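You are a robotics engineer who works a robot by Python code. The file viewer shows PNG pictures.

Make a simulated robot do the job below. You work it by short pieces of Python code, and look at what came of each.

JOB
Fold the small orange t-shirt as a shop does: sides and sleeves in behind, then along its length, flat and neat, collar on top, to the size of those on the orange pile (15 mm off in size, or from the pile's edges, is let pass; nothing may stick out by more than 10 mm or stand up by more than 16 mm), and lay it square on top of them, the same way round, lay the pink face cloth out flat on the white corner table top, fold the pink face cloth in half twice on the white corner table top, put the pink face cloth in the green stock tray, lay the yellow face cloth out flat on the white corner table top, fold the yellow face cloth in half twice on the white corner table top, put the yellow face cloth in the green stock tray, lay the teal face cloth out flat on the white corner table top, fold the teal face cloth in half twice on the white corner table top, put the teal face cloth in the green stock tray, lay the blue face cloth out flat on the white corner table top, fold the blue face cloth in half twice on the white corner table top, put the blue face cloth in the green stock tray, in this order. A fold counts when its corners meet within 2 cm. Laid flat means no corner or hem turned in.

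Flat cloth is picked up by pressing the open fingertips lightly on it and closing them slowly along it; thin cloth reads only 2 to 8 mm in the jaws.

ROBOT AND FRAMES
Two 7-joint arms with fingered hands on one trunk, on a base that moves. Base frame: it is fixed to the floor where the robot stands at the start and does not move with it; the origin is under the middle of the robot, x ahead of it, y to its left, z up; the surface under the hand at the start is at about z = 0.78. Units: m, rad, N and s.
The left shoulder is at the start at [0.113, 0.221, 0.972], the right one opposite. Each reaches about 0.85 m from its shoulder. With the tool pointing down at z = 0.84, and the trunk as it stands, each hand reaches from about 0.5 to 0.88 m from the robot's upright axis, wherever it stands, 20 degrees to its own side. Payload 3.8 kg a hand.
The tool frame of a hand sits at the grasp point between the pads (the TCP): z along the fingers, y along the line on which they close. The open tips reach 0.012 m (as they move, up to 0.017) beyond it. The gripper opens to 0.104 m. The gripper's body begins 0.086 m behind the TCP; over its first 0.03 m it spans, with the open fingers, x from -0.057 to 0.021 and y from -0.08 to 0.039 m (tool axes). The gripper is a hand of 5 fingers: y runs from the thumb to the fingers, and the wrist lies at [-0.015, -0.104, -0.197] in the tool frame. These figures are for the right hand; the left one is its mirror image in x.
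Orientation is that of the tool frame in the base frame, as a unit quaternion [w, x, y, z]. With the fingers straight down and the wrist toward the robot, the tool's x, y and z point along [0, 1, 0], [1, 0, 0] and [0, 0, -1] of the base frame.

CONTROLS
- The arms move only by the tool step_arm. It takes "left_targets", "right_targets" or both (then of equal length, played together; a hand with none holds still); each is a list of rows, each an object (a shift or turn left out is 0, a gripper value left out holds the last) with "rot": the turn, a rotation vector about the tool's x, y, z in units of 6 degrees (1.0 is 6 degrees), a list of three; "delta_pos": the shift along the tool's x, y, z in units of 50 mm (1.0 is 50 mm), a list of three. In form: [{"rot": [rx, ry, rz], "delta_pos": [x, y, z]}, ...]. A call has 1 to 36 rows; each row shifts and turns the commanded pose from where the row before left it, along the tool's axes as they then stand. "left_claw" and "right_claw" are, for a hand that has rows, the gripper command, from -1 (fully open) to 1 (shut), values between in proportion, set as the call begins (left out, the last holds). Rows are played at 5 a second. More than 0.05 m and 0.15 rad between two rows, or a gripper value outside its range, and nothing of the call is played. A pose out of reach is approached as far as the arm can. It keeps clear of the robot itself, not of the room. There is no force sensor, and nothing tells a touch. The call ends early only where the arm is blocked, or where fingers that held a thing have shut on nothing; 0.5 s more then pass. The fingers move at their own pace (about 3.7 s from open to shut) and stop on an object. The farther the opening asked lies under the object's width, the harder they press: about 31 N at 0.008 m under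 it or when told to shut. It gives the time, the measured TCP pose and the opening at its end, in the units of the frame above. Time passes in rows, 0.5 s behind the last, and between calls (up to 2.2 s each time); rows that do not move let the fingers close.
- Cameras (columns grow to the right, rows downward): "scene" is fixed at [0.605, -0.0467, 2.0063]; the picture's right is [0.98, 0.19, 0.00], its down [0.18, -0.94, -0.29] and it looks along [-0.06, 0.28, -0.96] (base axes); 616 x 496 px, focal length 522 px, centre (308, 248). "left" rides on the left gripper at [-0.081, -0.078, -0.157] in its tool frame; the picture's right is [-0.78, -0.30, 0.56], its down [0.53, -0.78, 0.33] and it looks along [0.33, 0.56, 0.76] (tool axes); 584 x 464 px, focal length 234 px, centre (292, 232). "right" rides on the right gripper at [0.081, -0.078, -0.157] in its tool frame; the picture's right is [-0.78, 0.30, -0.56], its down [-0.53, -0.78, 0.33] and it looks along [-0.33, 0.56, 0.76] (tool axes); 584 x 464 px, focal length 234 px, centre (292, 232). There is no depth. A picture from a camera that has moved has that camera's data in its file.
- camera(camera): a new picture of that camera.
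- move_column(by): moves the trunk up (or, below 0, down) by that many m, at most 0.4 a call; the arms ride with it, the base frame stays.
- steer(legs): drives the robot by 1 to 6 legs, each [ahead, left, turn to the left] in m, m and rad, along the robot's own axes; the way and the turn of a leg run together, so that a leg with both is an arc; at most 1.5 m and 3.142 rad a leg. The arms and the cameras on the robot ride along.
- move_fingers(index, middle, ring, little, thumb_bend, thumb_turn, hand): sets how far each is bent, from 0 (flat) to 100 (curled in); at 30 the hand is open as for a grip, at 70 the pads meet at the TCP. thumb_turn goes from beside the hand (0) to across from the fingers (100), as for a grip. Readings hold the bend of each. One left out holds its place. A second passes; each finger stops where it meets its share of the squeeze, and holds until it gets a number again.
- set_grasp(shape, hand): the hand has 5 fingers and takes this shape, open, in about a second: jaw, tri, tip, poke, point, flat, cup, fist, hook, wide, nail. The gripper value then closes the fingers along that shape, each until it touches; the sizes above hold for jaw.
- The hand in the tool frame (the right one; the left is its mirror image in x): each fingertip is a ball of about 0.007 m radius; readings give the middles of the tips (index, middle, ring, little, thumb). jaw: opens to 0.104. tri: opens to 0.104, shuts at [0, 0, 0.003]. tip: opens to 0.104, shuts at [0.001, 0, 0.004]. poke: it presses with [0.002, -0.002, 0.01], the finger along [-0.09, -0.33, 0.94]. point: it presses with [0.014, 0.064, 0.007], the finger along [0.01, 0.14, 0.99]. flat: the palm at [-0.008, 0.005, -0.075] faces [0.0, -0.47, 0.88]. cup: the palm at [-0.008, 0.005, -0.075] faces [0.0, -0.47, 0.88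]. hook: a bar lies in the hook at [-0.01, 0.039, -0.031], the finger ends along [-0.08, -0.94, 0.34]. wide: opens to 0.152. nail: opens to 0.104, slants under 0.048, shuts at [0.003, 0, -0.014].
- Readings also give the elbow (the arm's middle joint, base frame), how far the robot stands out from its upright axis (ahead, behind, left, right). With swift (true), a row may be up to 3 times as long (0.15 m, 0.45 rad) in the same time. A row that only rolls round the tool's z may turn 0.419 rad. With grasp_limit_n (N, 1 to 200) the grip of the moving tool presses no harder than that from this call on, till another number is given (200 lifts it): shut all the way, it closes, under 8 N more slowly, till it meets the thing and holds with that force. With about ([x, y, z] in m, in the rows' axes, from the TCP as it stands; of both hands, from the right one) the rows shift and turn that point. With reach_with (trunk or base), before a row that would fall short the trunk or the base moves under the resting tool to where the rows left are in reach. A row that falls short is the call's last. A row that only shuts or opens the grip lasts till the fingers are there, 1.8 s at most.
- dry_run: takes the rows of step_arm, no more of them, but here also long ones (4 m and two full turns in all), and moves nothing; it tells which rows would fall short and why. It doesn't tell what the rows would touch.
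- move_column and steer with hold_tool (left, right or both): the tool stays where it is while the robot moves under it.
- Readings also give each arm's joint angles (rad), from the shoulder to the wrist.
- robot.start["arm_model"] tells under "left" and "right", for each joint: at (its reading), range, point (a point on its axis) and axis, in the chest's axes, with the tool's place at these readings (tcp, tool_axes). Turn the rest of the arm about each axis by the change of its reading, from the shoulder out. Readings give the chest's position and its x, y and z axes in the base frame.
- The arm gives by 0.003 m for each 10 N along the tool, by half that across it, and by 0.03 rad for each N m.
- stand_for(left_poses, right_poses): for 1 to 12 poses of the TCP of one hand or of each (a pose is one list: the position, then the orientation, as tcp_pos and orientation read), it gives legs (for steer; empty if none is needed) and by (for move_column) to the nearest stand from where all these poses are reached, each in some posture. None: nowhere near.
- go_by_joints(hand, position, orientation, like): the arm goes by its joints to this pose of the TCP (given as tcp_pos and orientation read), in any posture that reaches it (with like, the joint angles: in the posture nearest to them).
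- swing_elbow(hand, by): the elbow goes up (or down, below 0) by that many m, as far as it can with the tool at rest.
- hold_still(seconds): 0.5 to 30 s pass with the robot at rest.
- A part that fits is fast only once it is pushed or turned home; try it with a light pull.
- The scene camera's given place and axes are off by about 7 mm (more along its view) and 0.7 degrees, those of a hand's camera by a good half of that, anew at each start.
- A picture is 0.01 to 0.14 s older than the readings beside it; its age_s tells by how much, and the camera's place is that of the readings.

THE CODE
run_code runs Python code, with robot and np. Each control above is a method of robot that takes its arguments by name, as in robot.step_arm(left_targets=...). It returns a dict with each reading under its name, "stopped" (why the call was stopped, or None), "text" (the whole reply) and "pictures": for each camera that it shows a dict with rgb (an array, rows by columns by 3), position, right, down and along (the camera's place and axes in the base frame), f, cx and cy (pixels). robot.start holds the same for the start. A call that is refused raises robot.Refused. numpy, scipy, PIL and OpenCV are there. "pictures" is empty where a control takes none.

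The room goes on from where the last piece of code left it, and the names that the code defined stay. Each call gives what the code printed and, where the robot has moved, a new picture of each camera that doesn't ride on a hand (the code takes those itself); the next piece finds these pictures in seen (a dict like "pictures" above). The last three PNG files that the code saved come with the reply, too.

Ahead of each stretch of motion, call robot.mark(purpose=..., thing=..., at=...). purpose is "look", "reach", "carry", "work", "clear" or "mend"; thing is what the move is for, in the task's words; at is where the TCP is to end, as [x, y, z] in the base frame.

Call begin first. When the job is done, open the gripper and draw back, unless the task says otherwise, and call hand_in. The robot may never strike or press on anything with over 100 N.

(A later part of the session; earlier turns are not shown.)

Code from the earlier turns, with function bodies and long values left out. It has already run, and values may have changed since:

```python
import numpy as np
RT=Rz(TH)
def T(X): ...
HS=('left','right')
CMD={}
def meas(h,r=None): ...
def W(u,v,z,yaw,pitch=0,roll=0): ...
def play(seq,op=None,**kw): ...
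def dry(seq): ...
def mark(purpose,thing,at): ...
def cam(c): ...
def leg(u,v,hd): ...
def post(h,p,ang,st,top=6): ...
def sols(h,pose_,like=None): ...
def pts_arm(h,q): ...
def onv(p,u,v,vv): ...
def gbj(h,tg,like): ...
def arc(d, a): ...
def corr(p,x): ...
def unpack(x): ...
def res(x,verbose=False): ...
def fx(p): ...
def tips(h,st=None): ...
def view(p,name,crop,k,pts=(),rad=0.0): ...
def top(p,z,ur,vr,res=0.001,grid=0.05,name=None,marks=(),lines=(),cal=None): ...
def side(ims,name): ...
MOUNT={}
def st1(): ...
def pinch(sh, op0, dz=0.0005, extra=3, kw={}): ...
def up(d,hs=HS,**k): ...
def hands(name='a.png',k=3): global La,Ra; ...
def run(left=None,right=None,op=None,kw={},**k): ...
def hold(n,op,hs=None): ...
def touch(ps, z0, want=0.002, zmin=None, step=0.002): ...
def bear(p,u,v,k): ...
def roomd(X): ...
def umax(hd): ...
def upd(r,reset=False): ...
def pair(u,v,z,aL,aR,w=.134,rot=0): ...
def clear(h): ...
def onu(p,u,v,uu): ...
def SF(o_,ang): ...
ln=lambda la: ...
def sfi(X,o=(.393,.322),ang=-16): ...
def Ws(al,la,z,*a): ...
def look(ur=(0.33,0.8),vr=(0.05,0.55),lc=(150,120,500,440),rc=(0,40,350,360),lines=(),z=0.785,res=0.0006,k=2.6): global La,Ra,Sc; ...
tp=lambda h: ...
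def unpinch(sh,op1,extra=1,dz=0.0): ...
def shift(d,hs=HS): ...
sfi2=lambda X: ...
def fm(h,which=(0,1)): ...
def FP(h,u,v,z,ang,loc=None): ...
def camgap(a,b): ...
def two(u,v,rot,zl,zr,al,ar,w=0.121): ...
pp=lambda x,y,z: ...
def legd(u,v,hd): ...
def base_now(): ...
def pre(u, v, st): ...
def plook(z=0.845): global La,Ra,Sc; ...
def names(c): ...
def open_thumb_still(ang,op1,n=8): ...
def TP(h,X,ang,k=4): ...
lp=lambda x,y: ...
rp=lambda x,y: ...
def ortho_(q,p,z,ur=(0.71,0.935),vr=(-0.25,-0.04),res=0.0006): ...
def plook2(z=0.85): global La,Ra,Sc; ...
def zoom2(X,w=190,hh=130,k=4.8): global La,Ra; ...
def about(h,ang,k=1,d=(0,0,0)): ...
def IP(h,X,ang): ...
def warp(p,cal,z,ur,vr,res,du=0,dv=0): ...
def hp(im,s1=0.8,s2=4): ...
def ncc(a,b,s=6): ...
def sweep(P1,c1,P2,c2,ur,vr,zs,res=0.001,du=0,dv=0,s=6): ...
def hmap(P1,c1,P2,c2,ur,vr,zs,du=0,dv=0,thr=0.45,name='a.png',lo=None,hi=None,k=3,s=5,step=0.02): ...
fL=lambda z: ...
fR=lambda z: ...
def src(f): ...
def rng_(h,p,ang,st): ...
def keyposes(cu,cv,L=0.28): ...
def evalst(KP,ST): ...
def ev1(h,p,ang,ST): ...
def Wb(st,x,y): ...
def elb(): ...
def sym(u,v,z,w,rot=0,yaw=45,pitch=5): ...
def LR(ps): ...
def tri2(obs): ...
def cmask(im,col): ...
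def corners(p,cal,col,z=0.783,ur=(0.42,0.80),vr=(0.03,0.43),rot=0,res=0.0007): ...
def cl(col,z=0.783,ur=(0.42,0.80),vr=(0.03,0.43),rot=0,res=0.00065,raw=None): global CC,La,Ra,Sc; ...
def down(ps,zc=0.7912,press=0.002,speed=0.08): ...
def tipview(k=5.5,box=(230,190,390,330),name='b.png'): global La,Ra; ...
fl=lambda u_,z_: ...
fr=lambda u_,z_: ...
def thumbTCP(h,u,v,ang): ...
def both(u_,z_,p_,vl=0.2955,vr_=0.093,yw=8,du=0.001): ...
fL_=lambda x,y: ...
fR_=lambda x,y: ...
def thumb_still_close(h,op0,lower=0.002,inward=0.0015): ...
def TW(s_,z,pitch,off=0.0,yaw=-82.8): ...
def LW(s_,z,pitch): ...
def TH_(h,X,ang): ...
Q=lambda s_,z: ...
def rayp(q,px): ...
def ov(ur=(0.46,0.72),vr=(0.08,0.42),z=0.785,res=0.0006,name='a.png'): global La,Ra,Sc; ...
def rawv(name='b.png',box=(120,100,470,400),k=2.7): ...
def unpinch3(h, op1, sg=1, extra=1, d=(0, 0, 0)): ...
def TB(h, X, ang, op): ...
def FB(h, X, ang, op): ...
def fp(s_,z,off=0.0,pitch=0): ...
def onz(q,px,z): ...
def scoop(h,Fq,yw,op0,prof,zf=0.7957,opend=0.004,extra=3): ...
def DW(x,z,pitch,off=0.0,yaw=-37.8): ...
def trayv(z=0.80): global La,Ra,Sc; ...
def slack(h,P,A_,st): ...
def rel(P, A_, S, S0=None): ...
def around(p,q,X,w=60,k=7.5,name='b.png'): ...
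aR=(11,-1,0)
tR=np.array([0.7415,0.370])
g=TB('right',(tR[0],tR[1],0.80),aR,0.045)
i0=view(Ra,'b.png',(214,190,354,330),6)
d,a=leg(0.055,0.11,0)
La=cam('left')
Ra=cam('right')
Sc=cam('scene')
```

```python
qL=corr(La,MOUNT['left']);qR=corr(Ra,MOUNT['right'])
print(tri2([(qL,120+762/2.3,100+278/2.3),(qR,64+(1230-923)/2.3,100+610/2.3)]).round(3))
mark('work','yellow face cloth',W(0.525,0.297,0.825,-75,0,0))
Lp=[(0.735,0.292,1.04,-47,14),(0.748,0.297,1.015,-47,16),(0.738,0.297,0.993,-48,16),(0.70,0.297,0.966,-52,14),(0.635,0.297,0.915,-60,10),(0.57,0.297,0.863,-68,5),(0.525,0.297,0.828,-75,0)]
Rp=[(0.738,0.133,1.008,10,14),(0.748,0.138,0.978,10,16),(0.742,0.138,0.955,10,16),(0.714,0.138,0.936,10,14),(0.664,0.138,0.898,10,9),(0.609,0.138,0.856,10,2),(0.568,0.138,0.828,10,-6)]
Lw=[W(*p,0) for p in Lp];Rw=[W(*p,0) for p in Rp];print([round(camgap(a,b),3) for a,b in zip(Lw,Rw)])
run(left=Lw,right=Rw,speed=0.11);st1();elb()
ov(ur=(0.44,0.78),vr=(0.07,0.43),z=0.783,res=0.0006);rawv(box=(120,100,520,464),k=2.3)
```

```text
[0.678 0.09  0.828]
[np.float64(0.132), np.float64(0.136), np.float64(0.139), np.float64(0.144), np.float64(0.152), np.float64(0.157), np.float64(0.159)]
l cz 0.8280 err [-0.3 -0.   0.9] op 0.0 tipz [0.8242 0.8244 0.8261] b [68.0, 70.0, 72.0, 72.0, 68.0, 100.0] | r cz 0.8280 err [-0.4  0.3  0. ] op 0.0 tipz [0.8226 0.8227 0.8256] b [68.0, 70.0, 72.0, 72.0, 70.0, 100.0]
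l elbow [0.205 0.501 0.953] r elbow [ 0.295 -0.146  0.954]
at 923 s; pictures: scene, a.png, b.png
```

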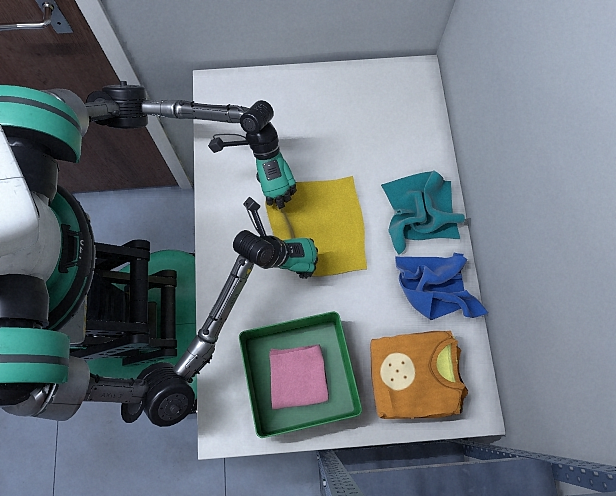

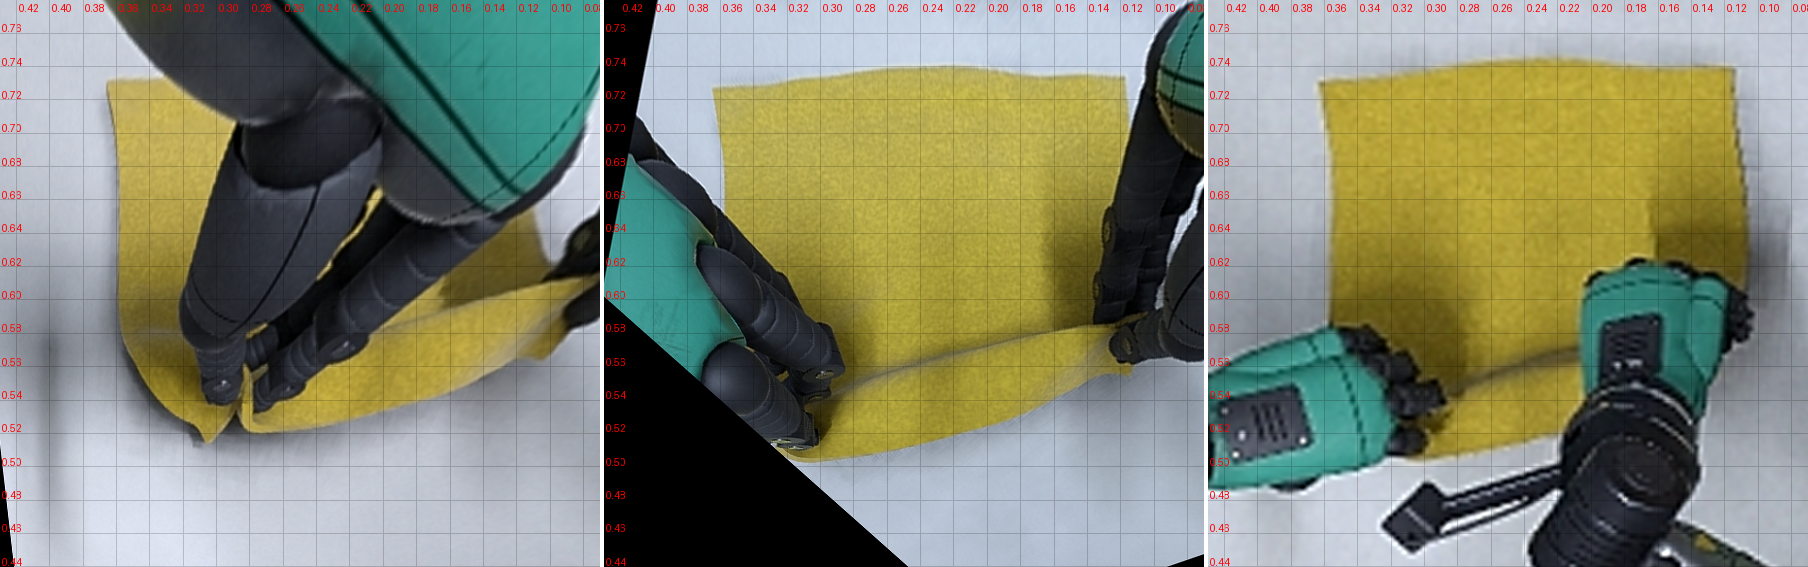

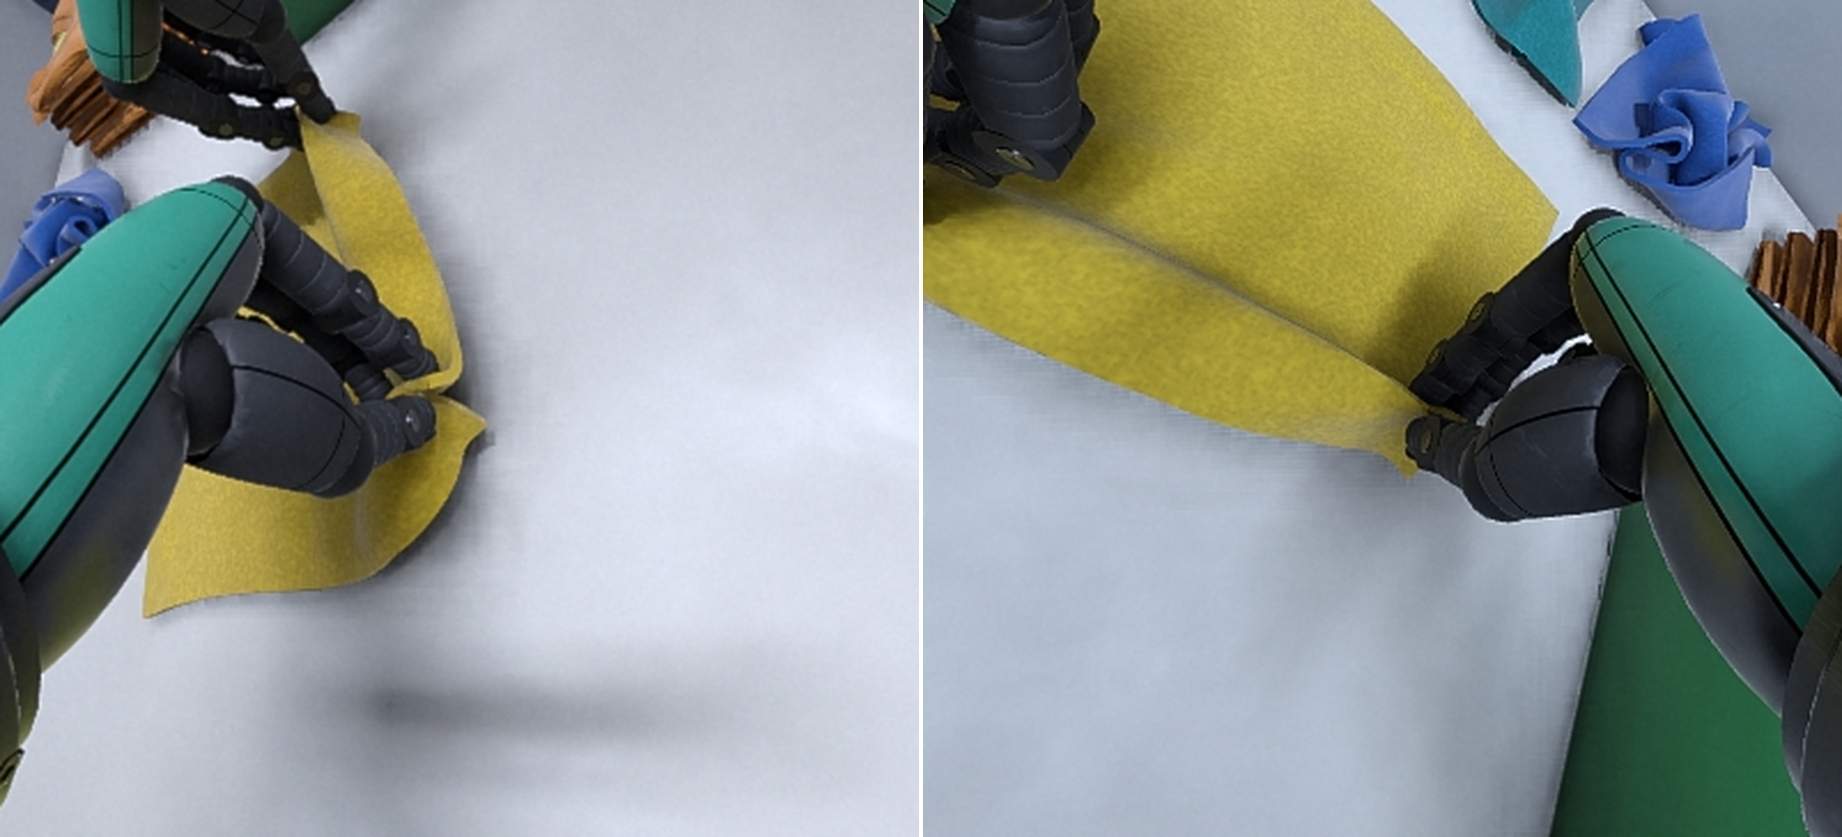

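```python
run(left=[W(0.517,0.300,0.814,-78,-8,0)],right=[W(0.563,0.138,0.815,10,-16,0)],speed=0.06)
def unpinch2(sg,op1,extra=1):
    n=max(2,int(round((op1-0.003)/0.028*5)));seq={}
    for h,s_ in sg.items():
        p,Rm=CMD[h];seq[h]=[(p+(-Rm[:,1]*s_*(op1-0.003)/2)*min(1,(i+1)/n),Rm) for i in range(n+extra)]
    return play(seq,{h:op1 for h in sg})
unpinch2({'left':1,'right':1},0.044)
mark('clear','yellow face cloth',W(0.56,0.33,0.88,-50,0,0))
pl=T(CMD['left'][0]);pr=T(CMD['right'][0])
run(left=[W(pl[0]+0.002,pl[1]+0.003,0.845,-72,-5,0),W(0.56,0.33,0.885,-50,0,0)],right=[W(pr[0]+0.002,pr[1],0.848,10,-10,0),W(0.585,0.135,0.885,10,0,0)],speed=0.1)
ov(ur=(0.44,0.78),vr=(0.07,0.43),z=0.783,res=0.0006);rawv(box=(120,100,520,464),k=2.3)
```

```text
at 929 s; pictures: scene, a.png, b.png
```

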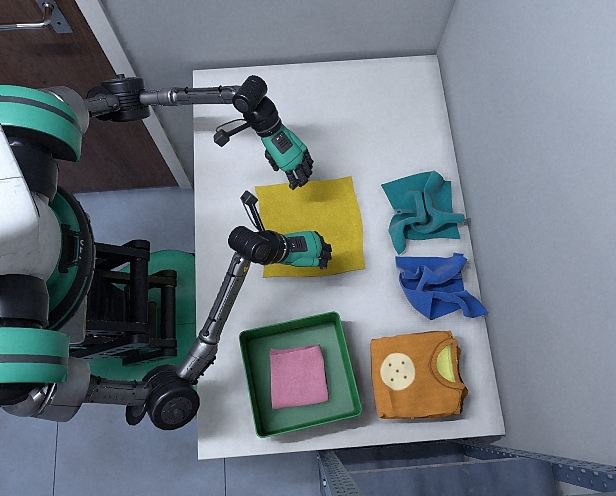

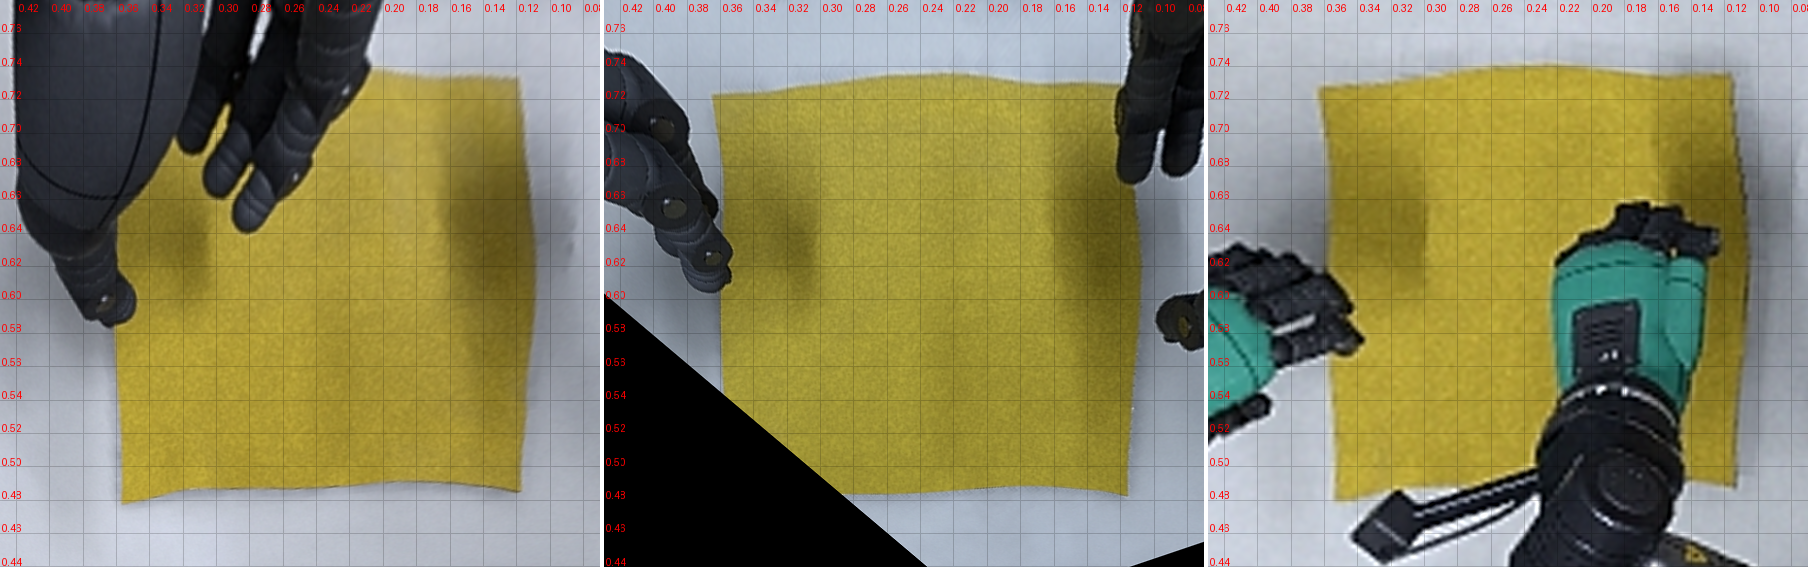

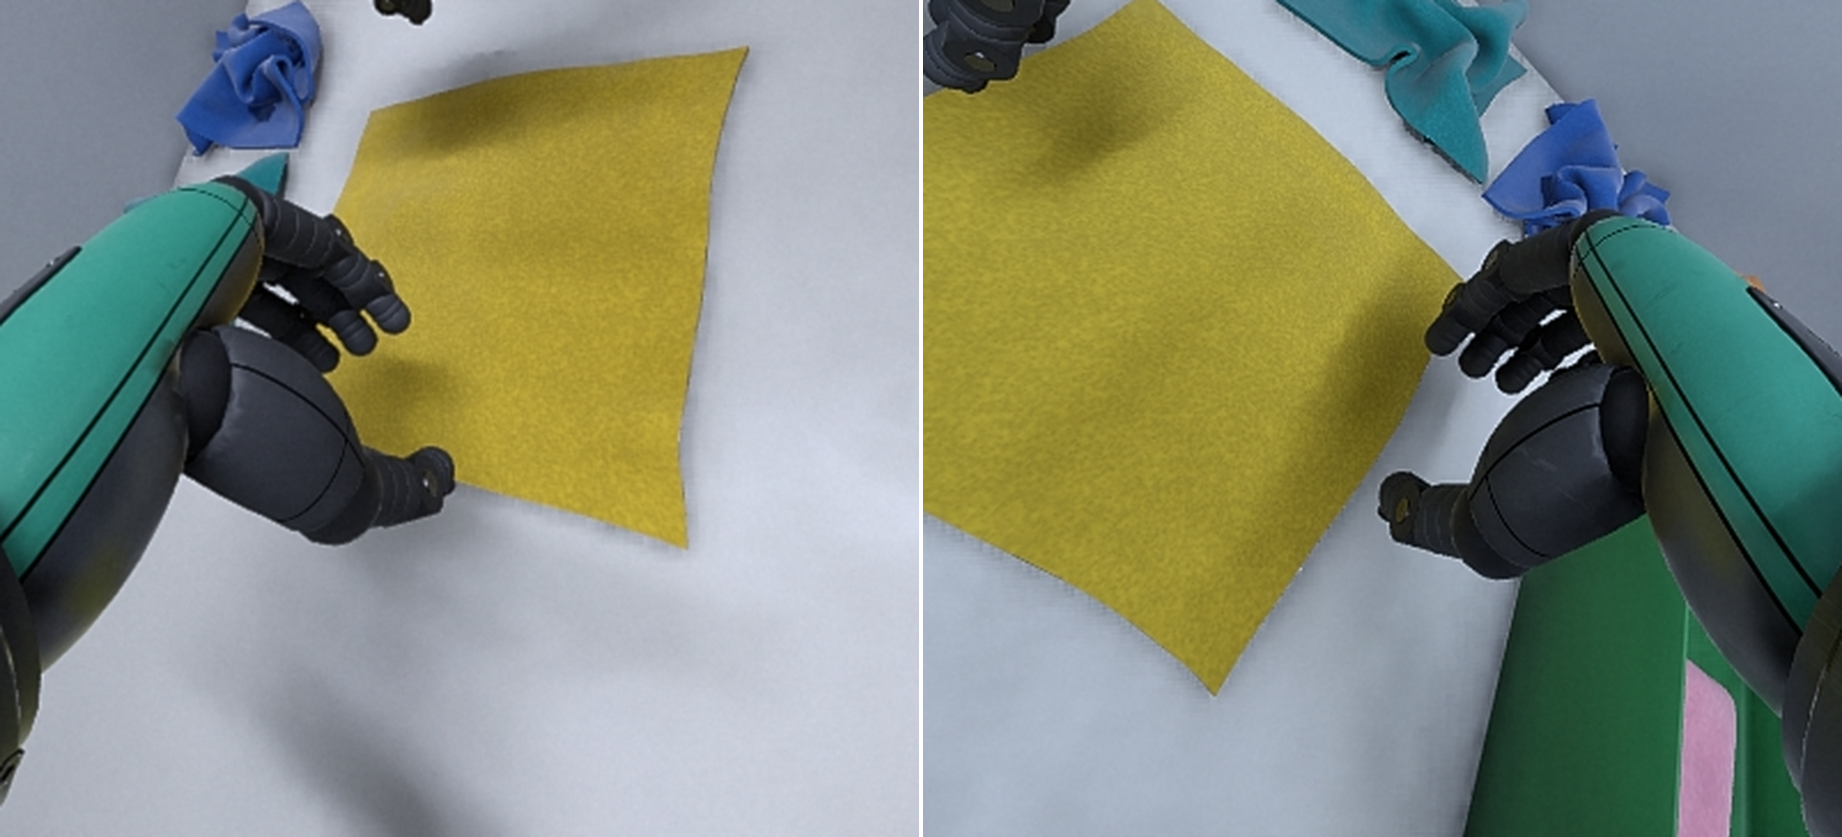

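```python
def cc(col,z=0.783,ur=(0.44,0.78),vr=(0.07,0.43),rot=0):
    out={}
    for nm,p,c in(('L',La,MOUNT['left']),('R',Ra,MOUNT['right']),('S',Sc,None)):
        out[nm]=corners(p,c,col,z,ur,vr,rot)[1];print(nm,'nl,nr,fr,fl',out[nm].round(3).tolist())
    return out
C0=cc('yellow')
ERR={h:meas(h)[0]-CMD[h][0] for h in HS}
aL=(-8,-1,0);aR=(8,-1,0)
gl=TB('left',(0.680,0.339,0.815),aL,0.04);gr=TB('right',(0.686,0.139,0.815),aR,0.04);print(camgap(gl,gr))
mark('reach','yellow face cloth',gl)
run(left=[W(0.64,0.337,0.875,-28,0,0),TB('left',(0.677,0.339,0.84),(-12,-1,0),0.04),gl],right=[W(0.655,0.14,0.875,9,0,0),TB('right',(0.683,0.139,0.84),aR,0.04),gr],speed=0.12,op={'left':0.04,'right':0.04})
st1();elb();print((tips('left')@RT).round(3),(tips('right')@RT).round(3))
ov(ur=(0.60,0.78),vr=(0.07,0.43),z=0.783,res=0.0006)
```

```text
L nl,nr,fr,fl [[0.478, 0.356], [0.486, 0.118], [0.73, 0.122], [0.696, 0.328]]
R nl,nr,fr,fl [[0.539, 0.355], [0.484, 0.116], [0.728, 0.122], [0.722, 0.363]]
S nl,nr,fr,fl [[0.481, 0.351], [0.491, 0.115], [0.735, 0.118], [0.727, 0.361]]
0.05290475947090132
l cz 0.8177 err [-0.3 -0.5  1.2] op 0.0404 tipz [0.8144 0.8139 0.8161] b [55.0, 54.0, 55.0, 54.0, 54.0, 100.0] | r cz 0.8186 err [ 0.1 -0.9 -0. ] op 0.0406 tipz [0.8142 0.8141 0.8165] b [55.0, 55.0, 54.0, 54.0, 55.0, 100.0]
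l elbow [0.29  0.43  0.969] r elbow [ 0.346 -0.076  1.015]
[[0.733 0.327 0.814]
 [0.736 0.343 0.814]
 [0.738 0.359 0.817]
 [0.743 0.374 0.831]
 [0.68  0.34  0.816]] [[0.739 0.153 0.814]
 [0.742 0.136 0.814]
 [0.744 0.12  0.817]
 [0.749 0.105 0.831]
 [0.686 0.139 0.817]]
at 931 s; pictures: scene, a.png
```

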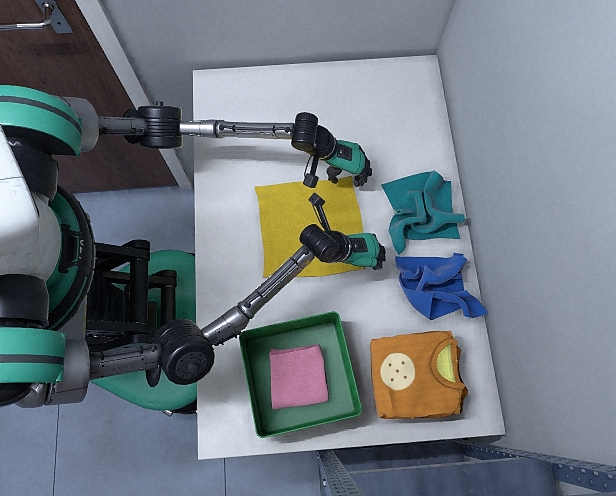

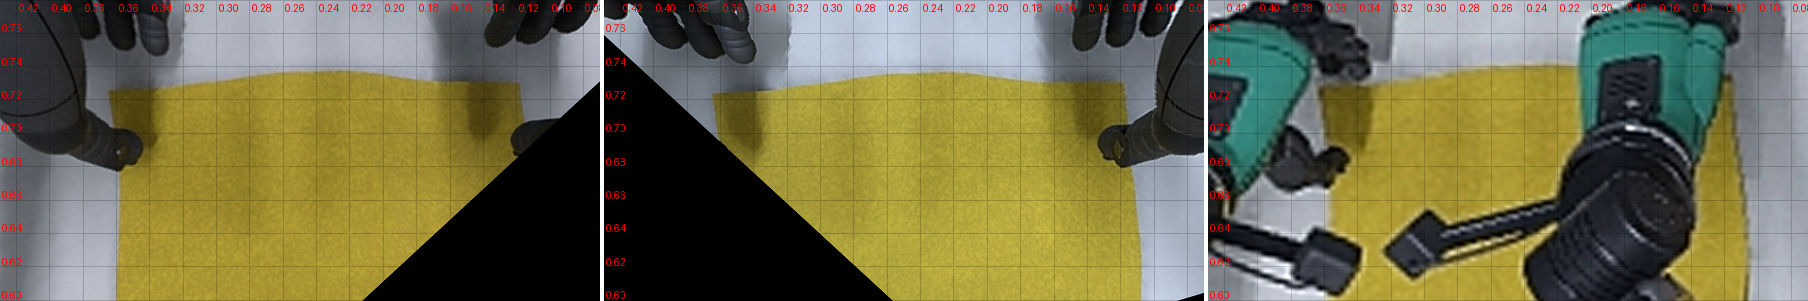

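```python
ERR={h:meas(h)[0]-CMD[h][0] for h in HS}
run(left=[TB('left',(0.682,0.339,0.7838),aL,0.04)],right=[TB('right',(0.686,0.139,0.7838),aR,0.04)],speed=0.05);st1()
pinch({'left':-1,'right':-1},0.04,dz=0.0,kw=dict(grasp_limit_n=15));st1()
tipview()
```

```text
l cz 0.7866 err [-0.5 -0.3  2.6] op 0.0405 tipz [0.7847 0.7843 0.7864] b [55.0, 54.0, 55.0, 54.0, 54.0, 100.0] | r cz 0.7878 err [-0.9 -0.4  2. ] op 0.0405 tipz [0.7854 0.7853 0.7877] b [54.0, 55.0, 54.0, 54.0, 54.0, 100.0]
l cz 0.7866 err [ 0.3 -1.7  3.6] op 0.0 tipz [0.7852 0.7851 0.7863] b [69.0, 70.0, 72.0, 72.0, 70.0, 100.0] | r cz 0.7878 err [-0.4 -0.1  2.8] op 0.0 tipz [0.7852 0.7848 0.788 ] b [68.0, 69.0, 72.0, 72.0, 70.0, 100.0]
at 935 s; pictures: scene, b.png
```

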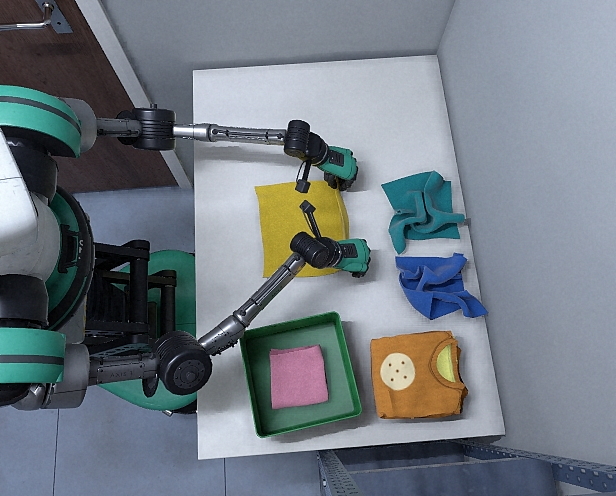

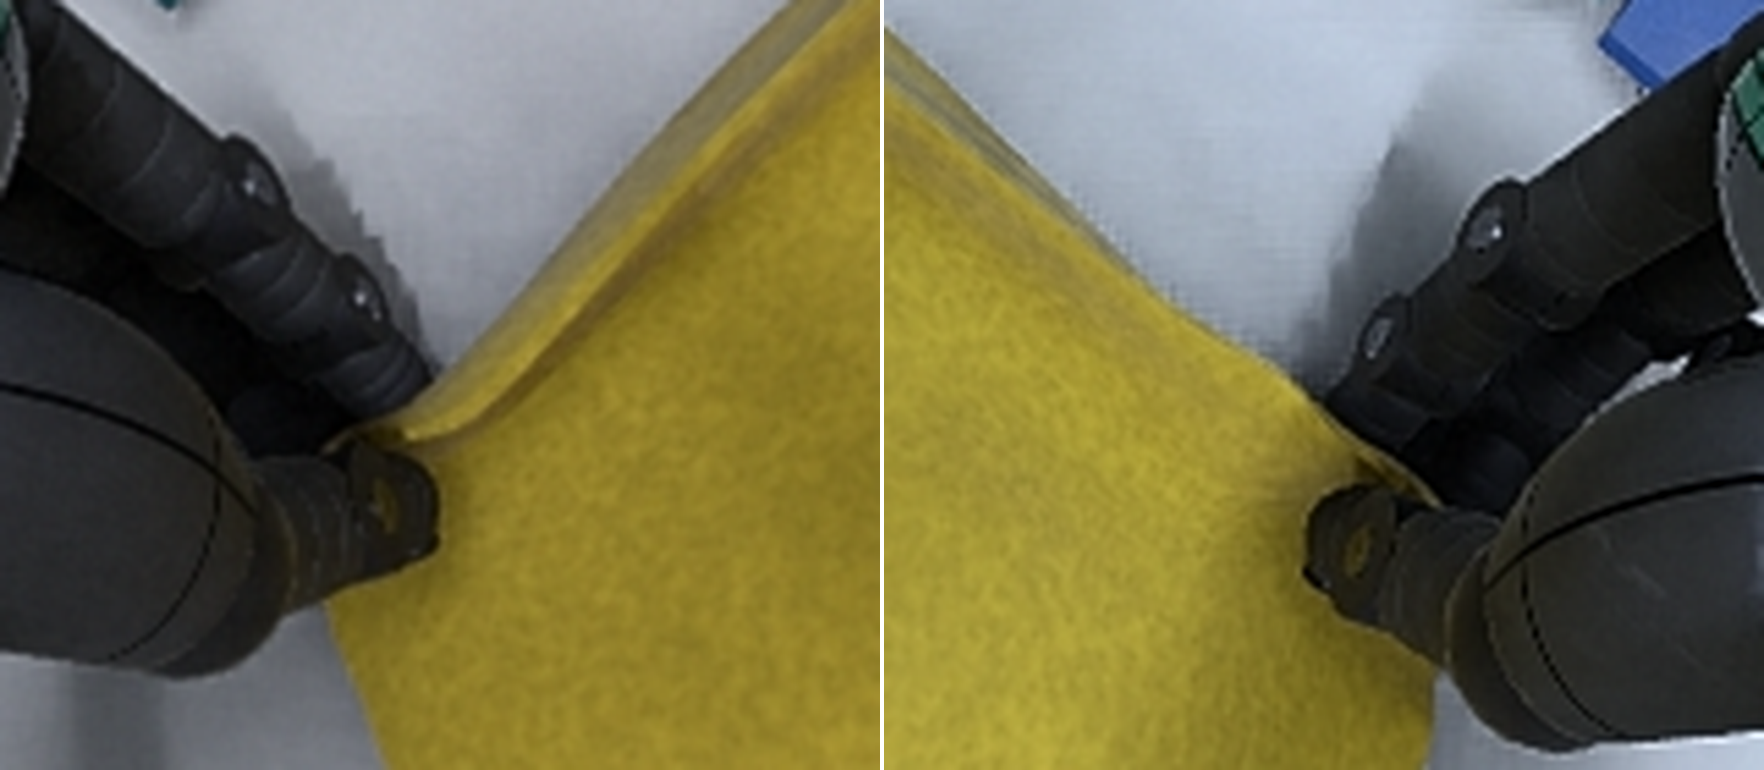

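```python
PL=T(CMD['left'][0]);PR=T(CMD['right'][0]);print(PL,PR)
def f1(s_,z,pitch=0,fr=1.0,dvl=0.002,dvr=0.005):
    return W(PL[0]-s_,PL[1]+dvl*fr,z,-8,pitch,0),W(PR[0]-s_*0.99,PR[1]+dvr*fr,z,8,pitch,0)
mark('work','yellow face cloth',f1(0.158,0.812)[0])
run(**LR([f1(0.006,0.812,-1,0)]),speed=0.06)
La=cam('left');Ra=cam('right')
def held(p,h):
    b=(285,255,325,300) if h=='left' else (259,255,299,300)
    return view(p,'c.png',b,8)
tipview(name='c.png')
```

```text
[0.69128329 0.33821871 0.78663875] [0.69484862 0.14112079 0.78783875]
at 936 s; pictures: scene, c.png
```

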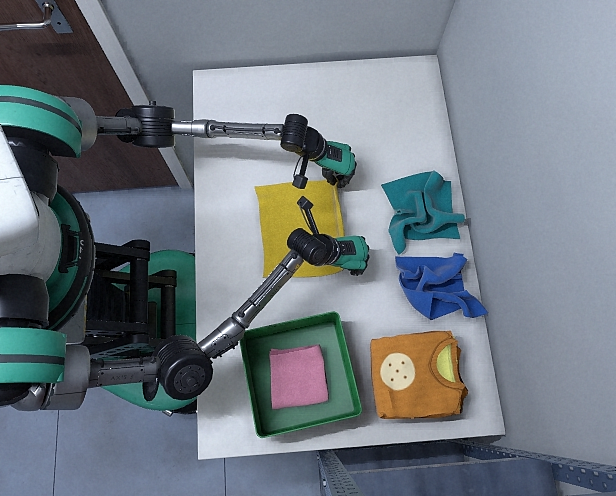

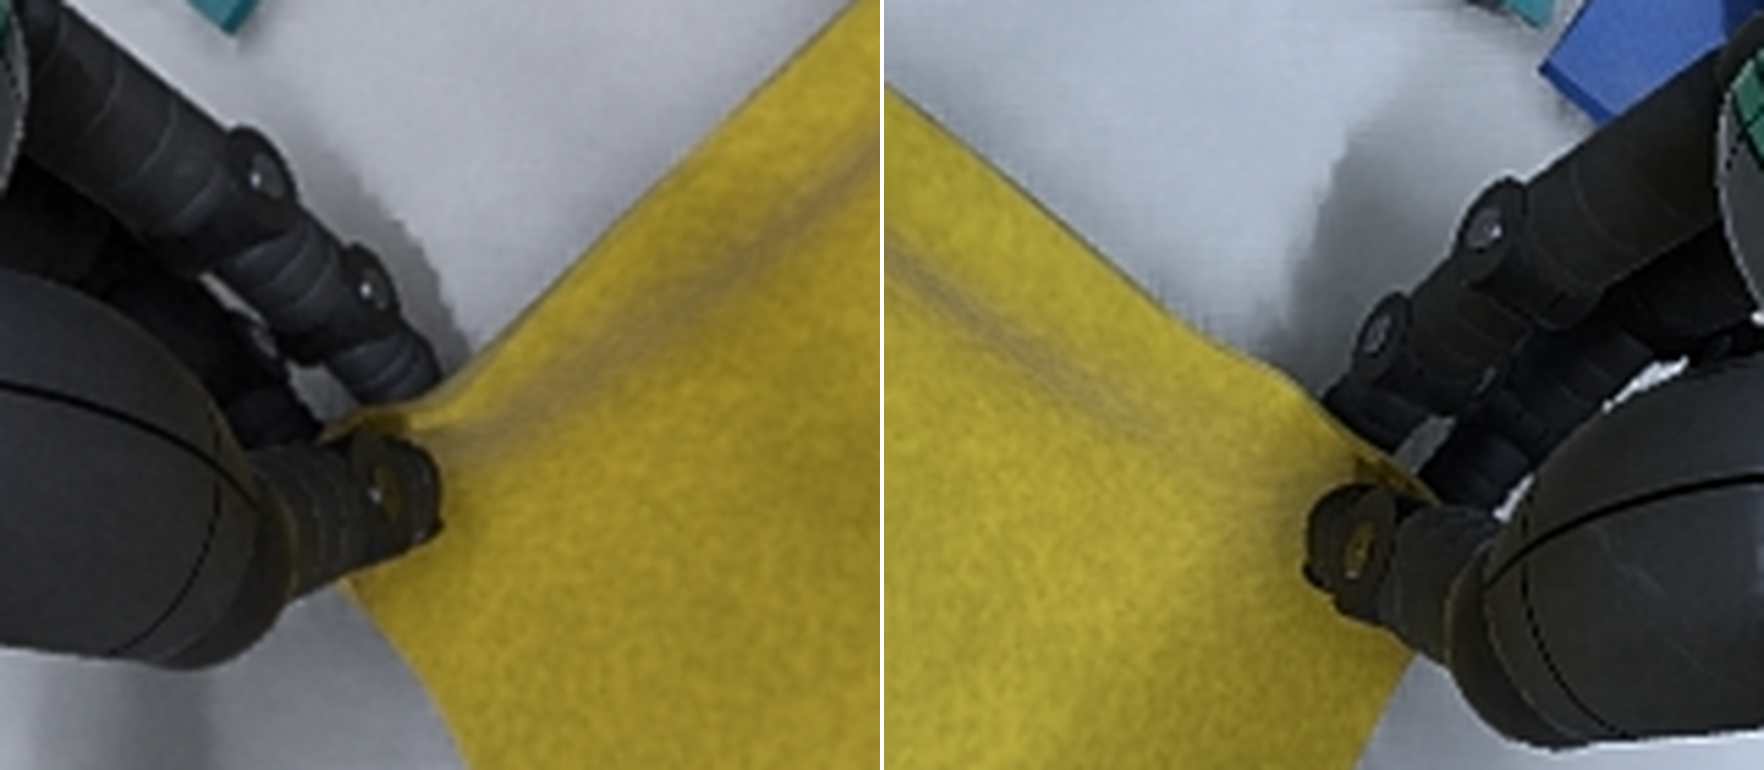

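```python
run(**LR([f1(0.026,0.838,0,0.2),f1(0.056,0.858,0,0.4),f1(0.088,0.865,0,0.6),f1(0.118,0.855,-2,0.8),f1(0.143,0.834,-4,1),f1(0.157,0.813,-6,1)]),speed=0.09);st1();elb()
ov(ur=(0.44,0.66),vr=(0.07,0.41),z=0.785,res=0.00055);rawv(box=(120,100,520,464),k=2.3)
```

```text
l cz 0.8130 err [-0.3 -1.   0.7] op 0.0 tipz [0.8074 0.8078 0.8111] b [68.0, 70.0, 72.0, 72.0, 70.0, 100.0] | r cz 0.8130 err [ 0.6 -0.9 -0.1] op 0.0 tipz [0.8078 0.8066 0.8107] b [68.0, 69.0, 72.0, 72.0, 70.0, 100.0]
l elbow [0.164 0.494 0.933] r elbow [ 0.292 -0.157  0.953]
at 942 s; pictures: scene, a.png, b.png
```

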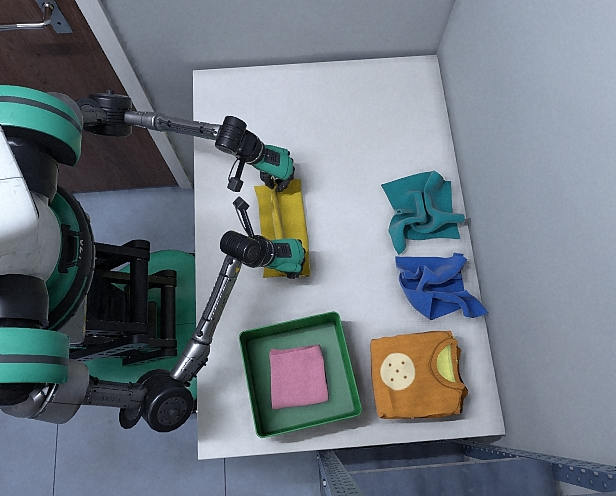

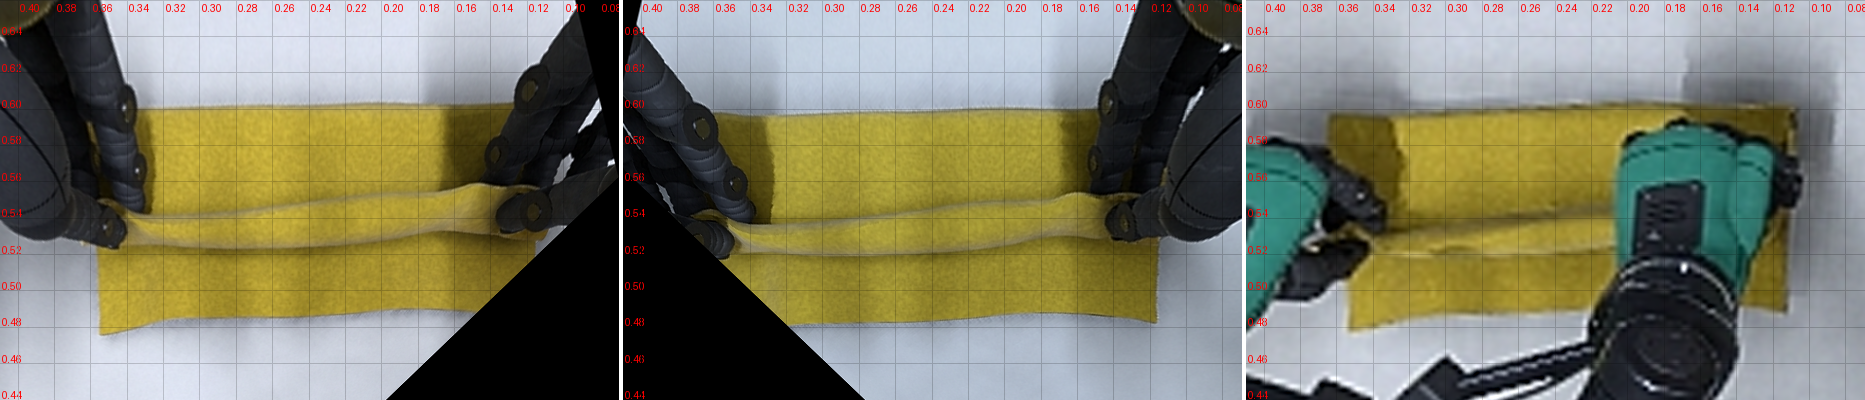

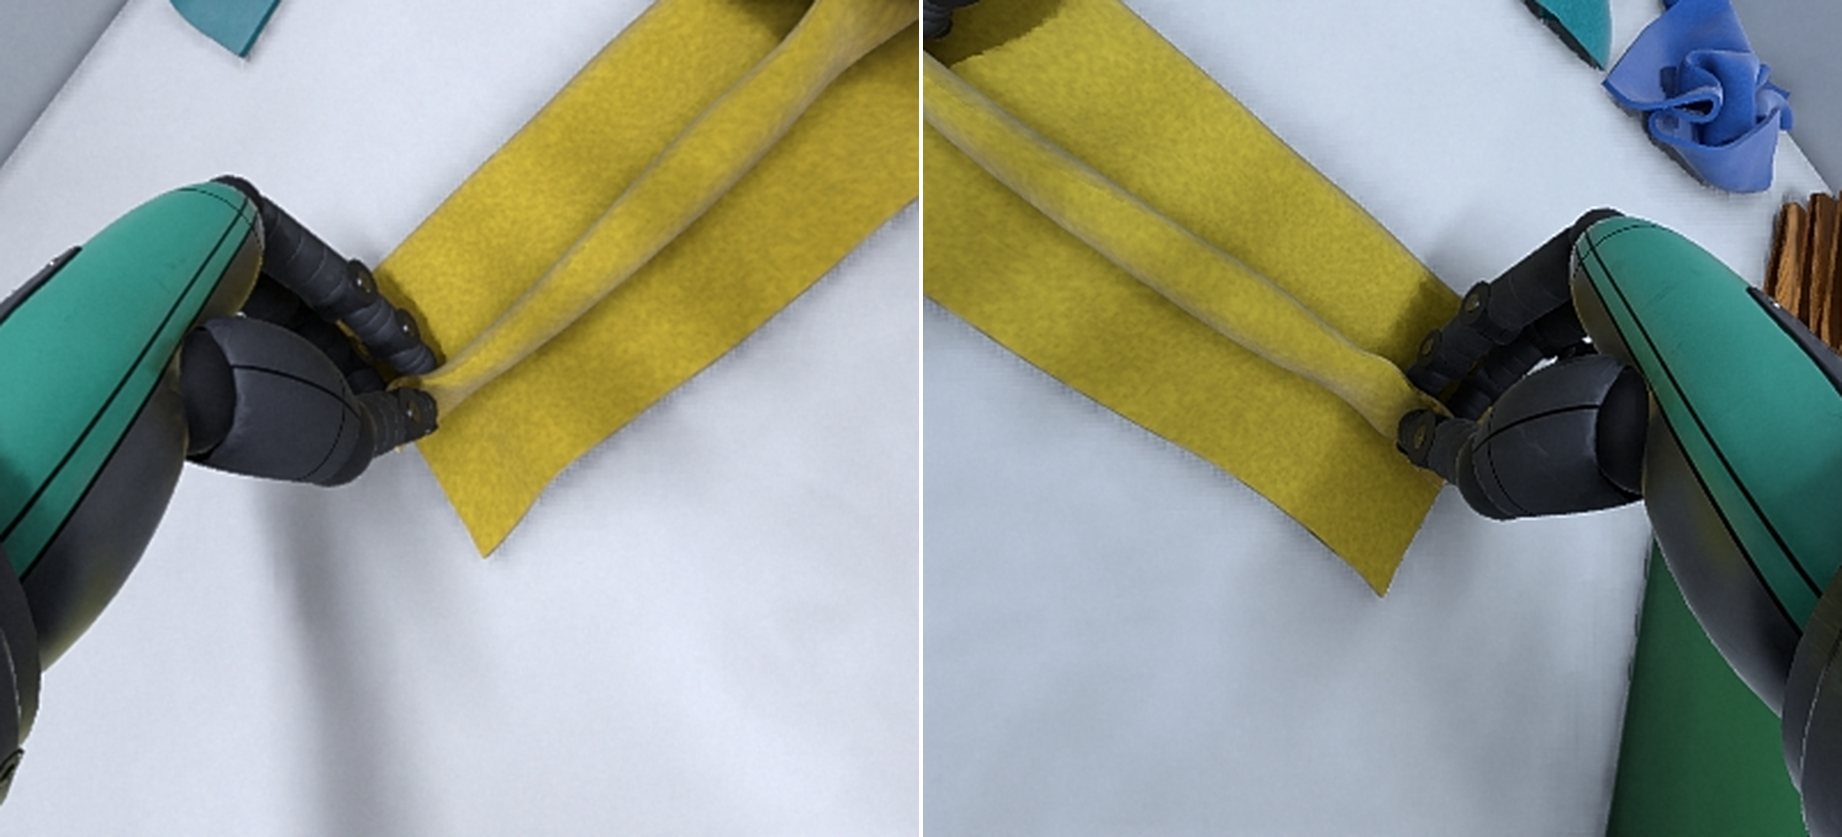

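```python
pl=T(CMD['left'][0]);pr=T(CMD['right'][0])
run(left=[W(pl[0]+0.002,pl[1]+0.001,0.813,-8,-6,0)],right=[W(pr[0]+0.009,pr[1]+0.001,0.815,8,-6,0)],speed=0.03)
Sc=cam('scene');i0=top(Sc,0.785,(0.44,0.66),(0.07,0.41),res=0.00055,grid=0.02)
unpinch2({'left':1,'right':1},0.04);st1();print((tips('left')@RT).round(3),(tips('right')@RT).round(3))
ov(ur=(0.44,0.66),vr=(0.07,0.41),z=0.785,res=0.00055);rawv(box=(120,100,520,464),k=2.3);i0.save('c.png')
```

```text
l cz 0.8149 err [-0.  -0.7  0.4] op 0.0406 tipz [0.8091 0.8081 0.815 ] b [54.0, 55.0, 55.0, 55.0, 54.0, 100.0] | r cz 0.8169 err [ 0.2 -0.8  0.7] op 0.0408 tipz [0.8105 0.8113 0.8176] b [55.0, 55.0, 55.0, 54.0, 55.0, 100.0]
[[0.544 0.334 0.809]
 [0.545 0.35  0.808]
 [0.548 0.366 0.812]
 [0.554 0.382 0.823]
 [0.49  0.348 0.815]] [[0.556 0.154 0.811]
 [0.558 0.136 0.811]
 [0.56  0.12  0.815]
 [0.568 0.106 0.827]
 [0.503 0.139 0.818]]
at 944 s; pictures: scene, a.png, b.png, c.png
```

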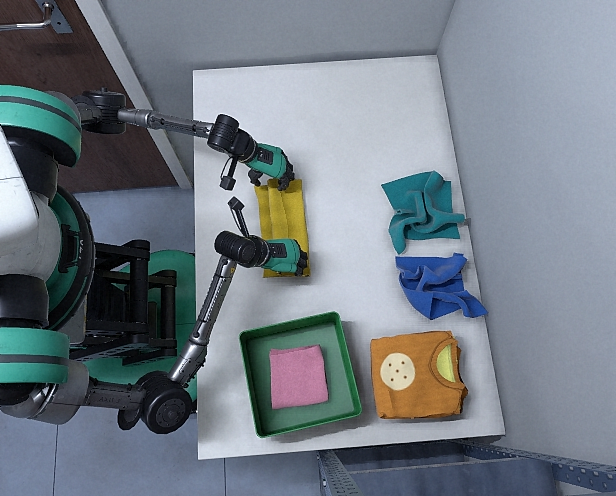

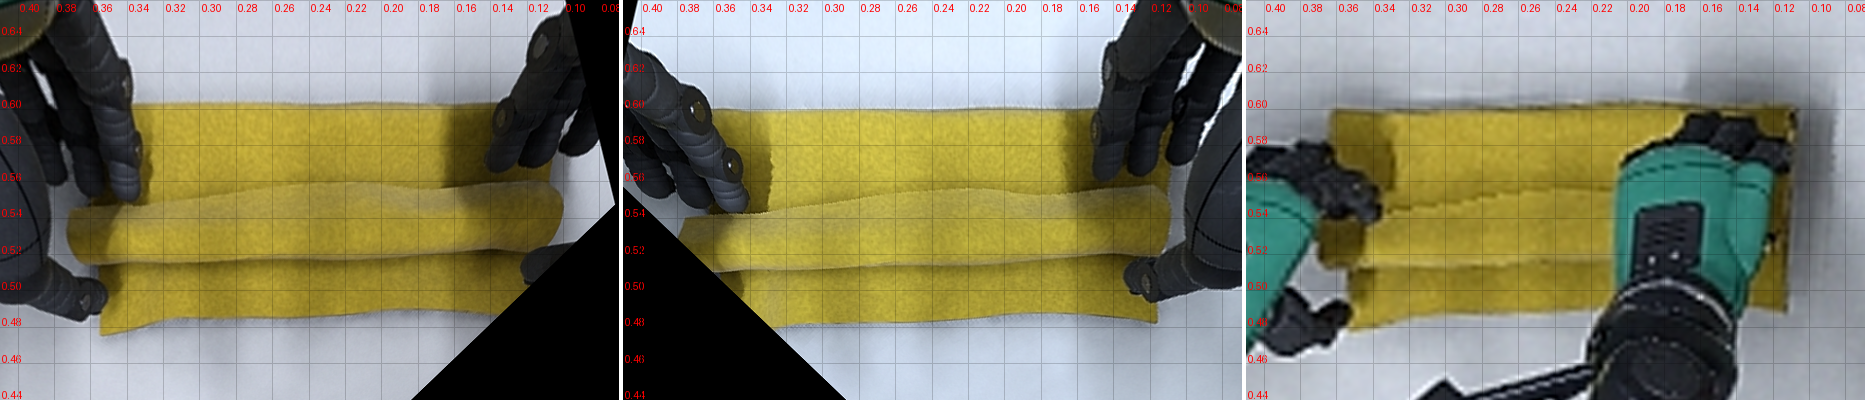

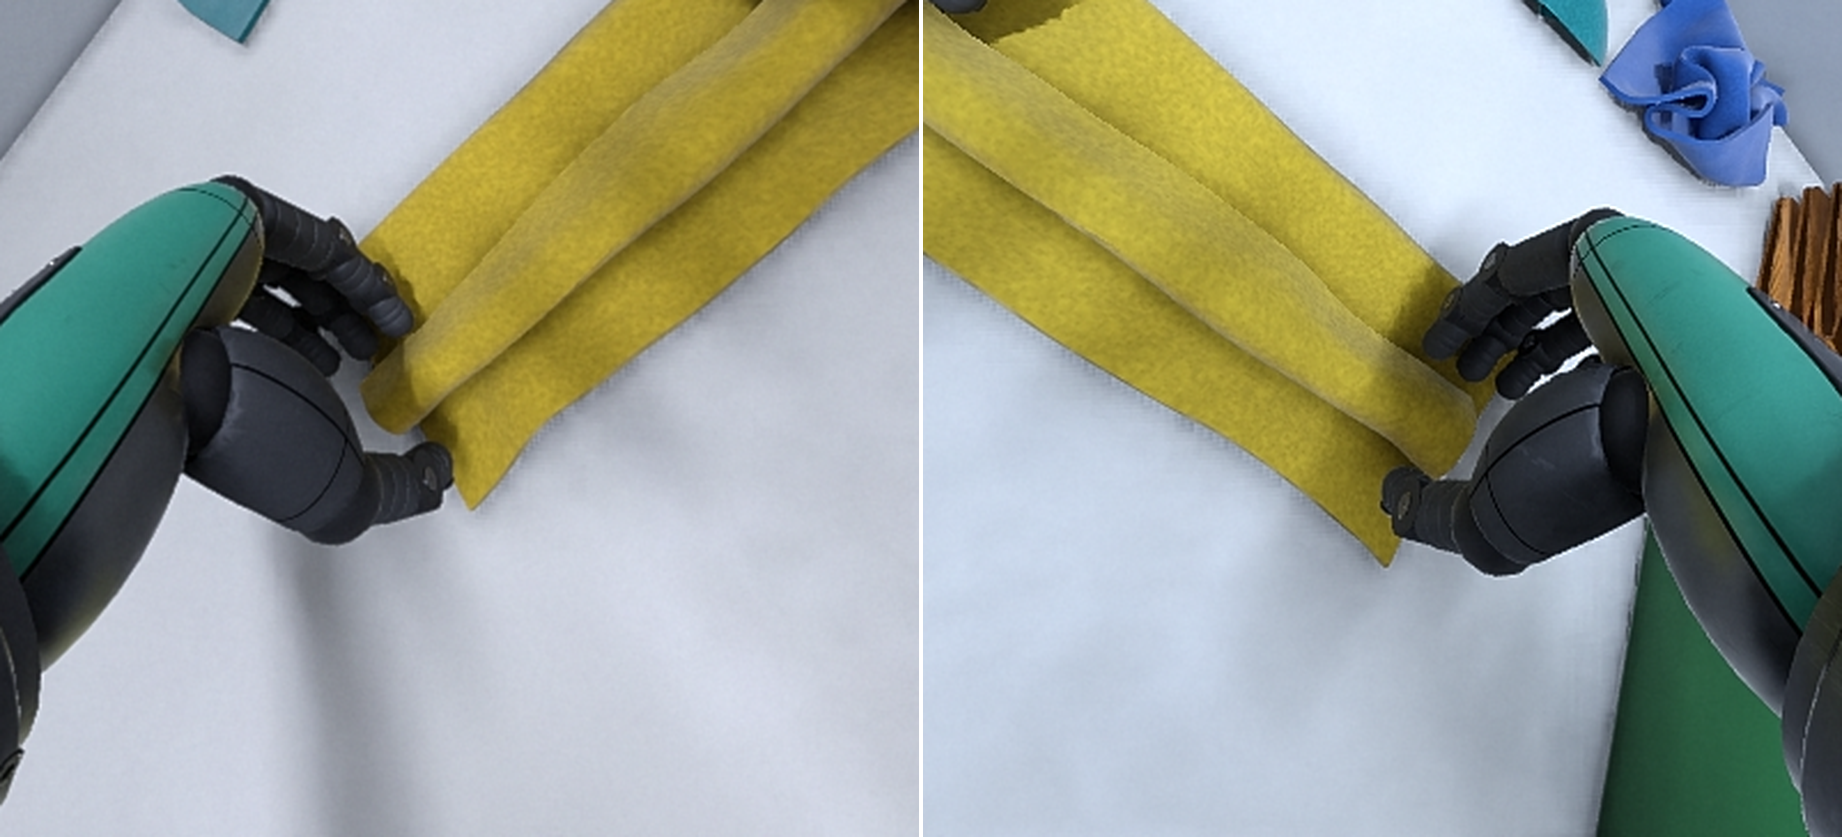

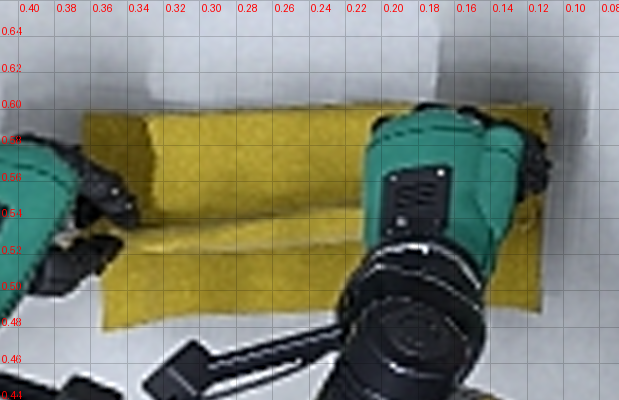

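```python
ERR={h:meas(h)[0]-CMD[h][0] for h in HS}
def sw(du,z,yw=12,pt=-10,vl=0.335,vr=0.143,ul=0.547,ur_=0.557):
    return FB('left',(ul+du,vl,z),(-yw,pt,0),0.0406),FB('right',(ur_+du,vr,z),(yw,pt,0),0.0406)
print(camgap(*sw(0,0.8)))
mark('work','yellow face cloth',sw(-0.075,0.83)[0])
run(**LR([sw(0.016,0.808,10,-8,0.339,0.144),sw(0.019,0.799),sw(0.010,0.7945),sw(-0.012,0.7945),sw(-0.033,0.797),sw(-0.052,0.805),sw(-0.066,0.825),sw(-0.066,0.85)]),speed=0.05)
st1();elb()
ov(ur=(0.42,0.64),vr=(0.07,0.41),z=0.785,res=0.00055);rawv(box=(120,100,520,464),k=2.3)
```

```text
0.06105355948565668
l cz 0.8589 err [-0.1 -0.7  0.8] op 0.0406 tipz [0.8517 0.8508 0.8613] b [54.0, 55.0, 55.0, 55.0, 54.0, 100.0] | r cz 0.8586 err [ 0.3 -1.   0. ] op 0.0408 tipz [0.8497 0.8505 0.8606] b [55.0, 55.0, 55.0, 54.0, 55.0, 100.0]
l elbow [0.128 0.525 0.949] r elbow [ 0.284 -0.174  0.951]
at 948 s; pictures: scene, a.png, b.png
```

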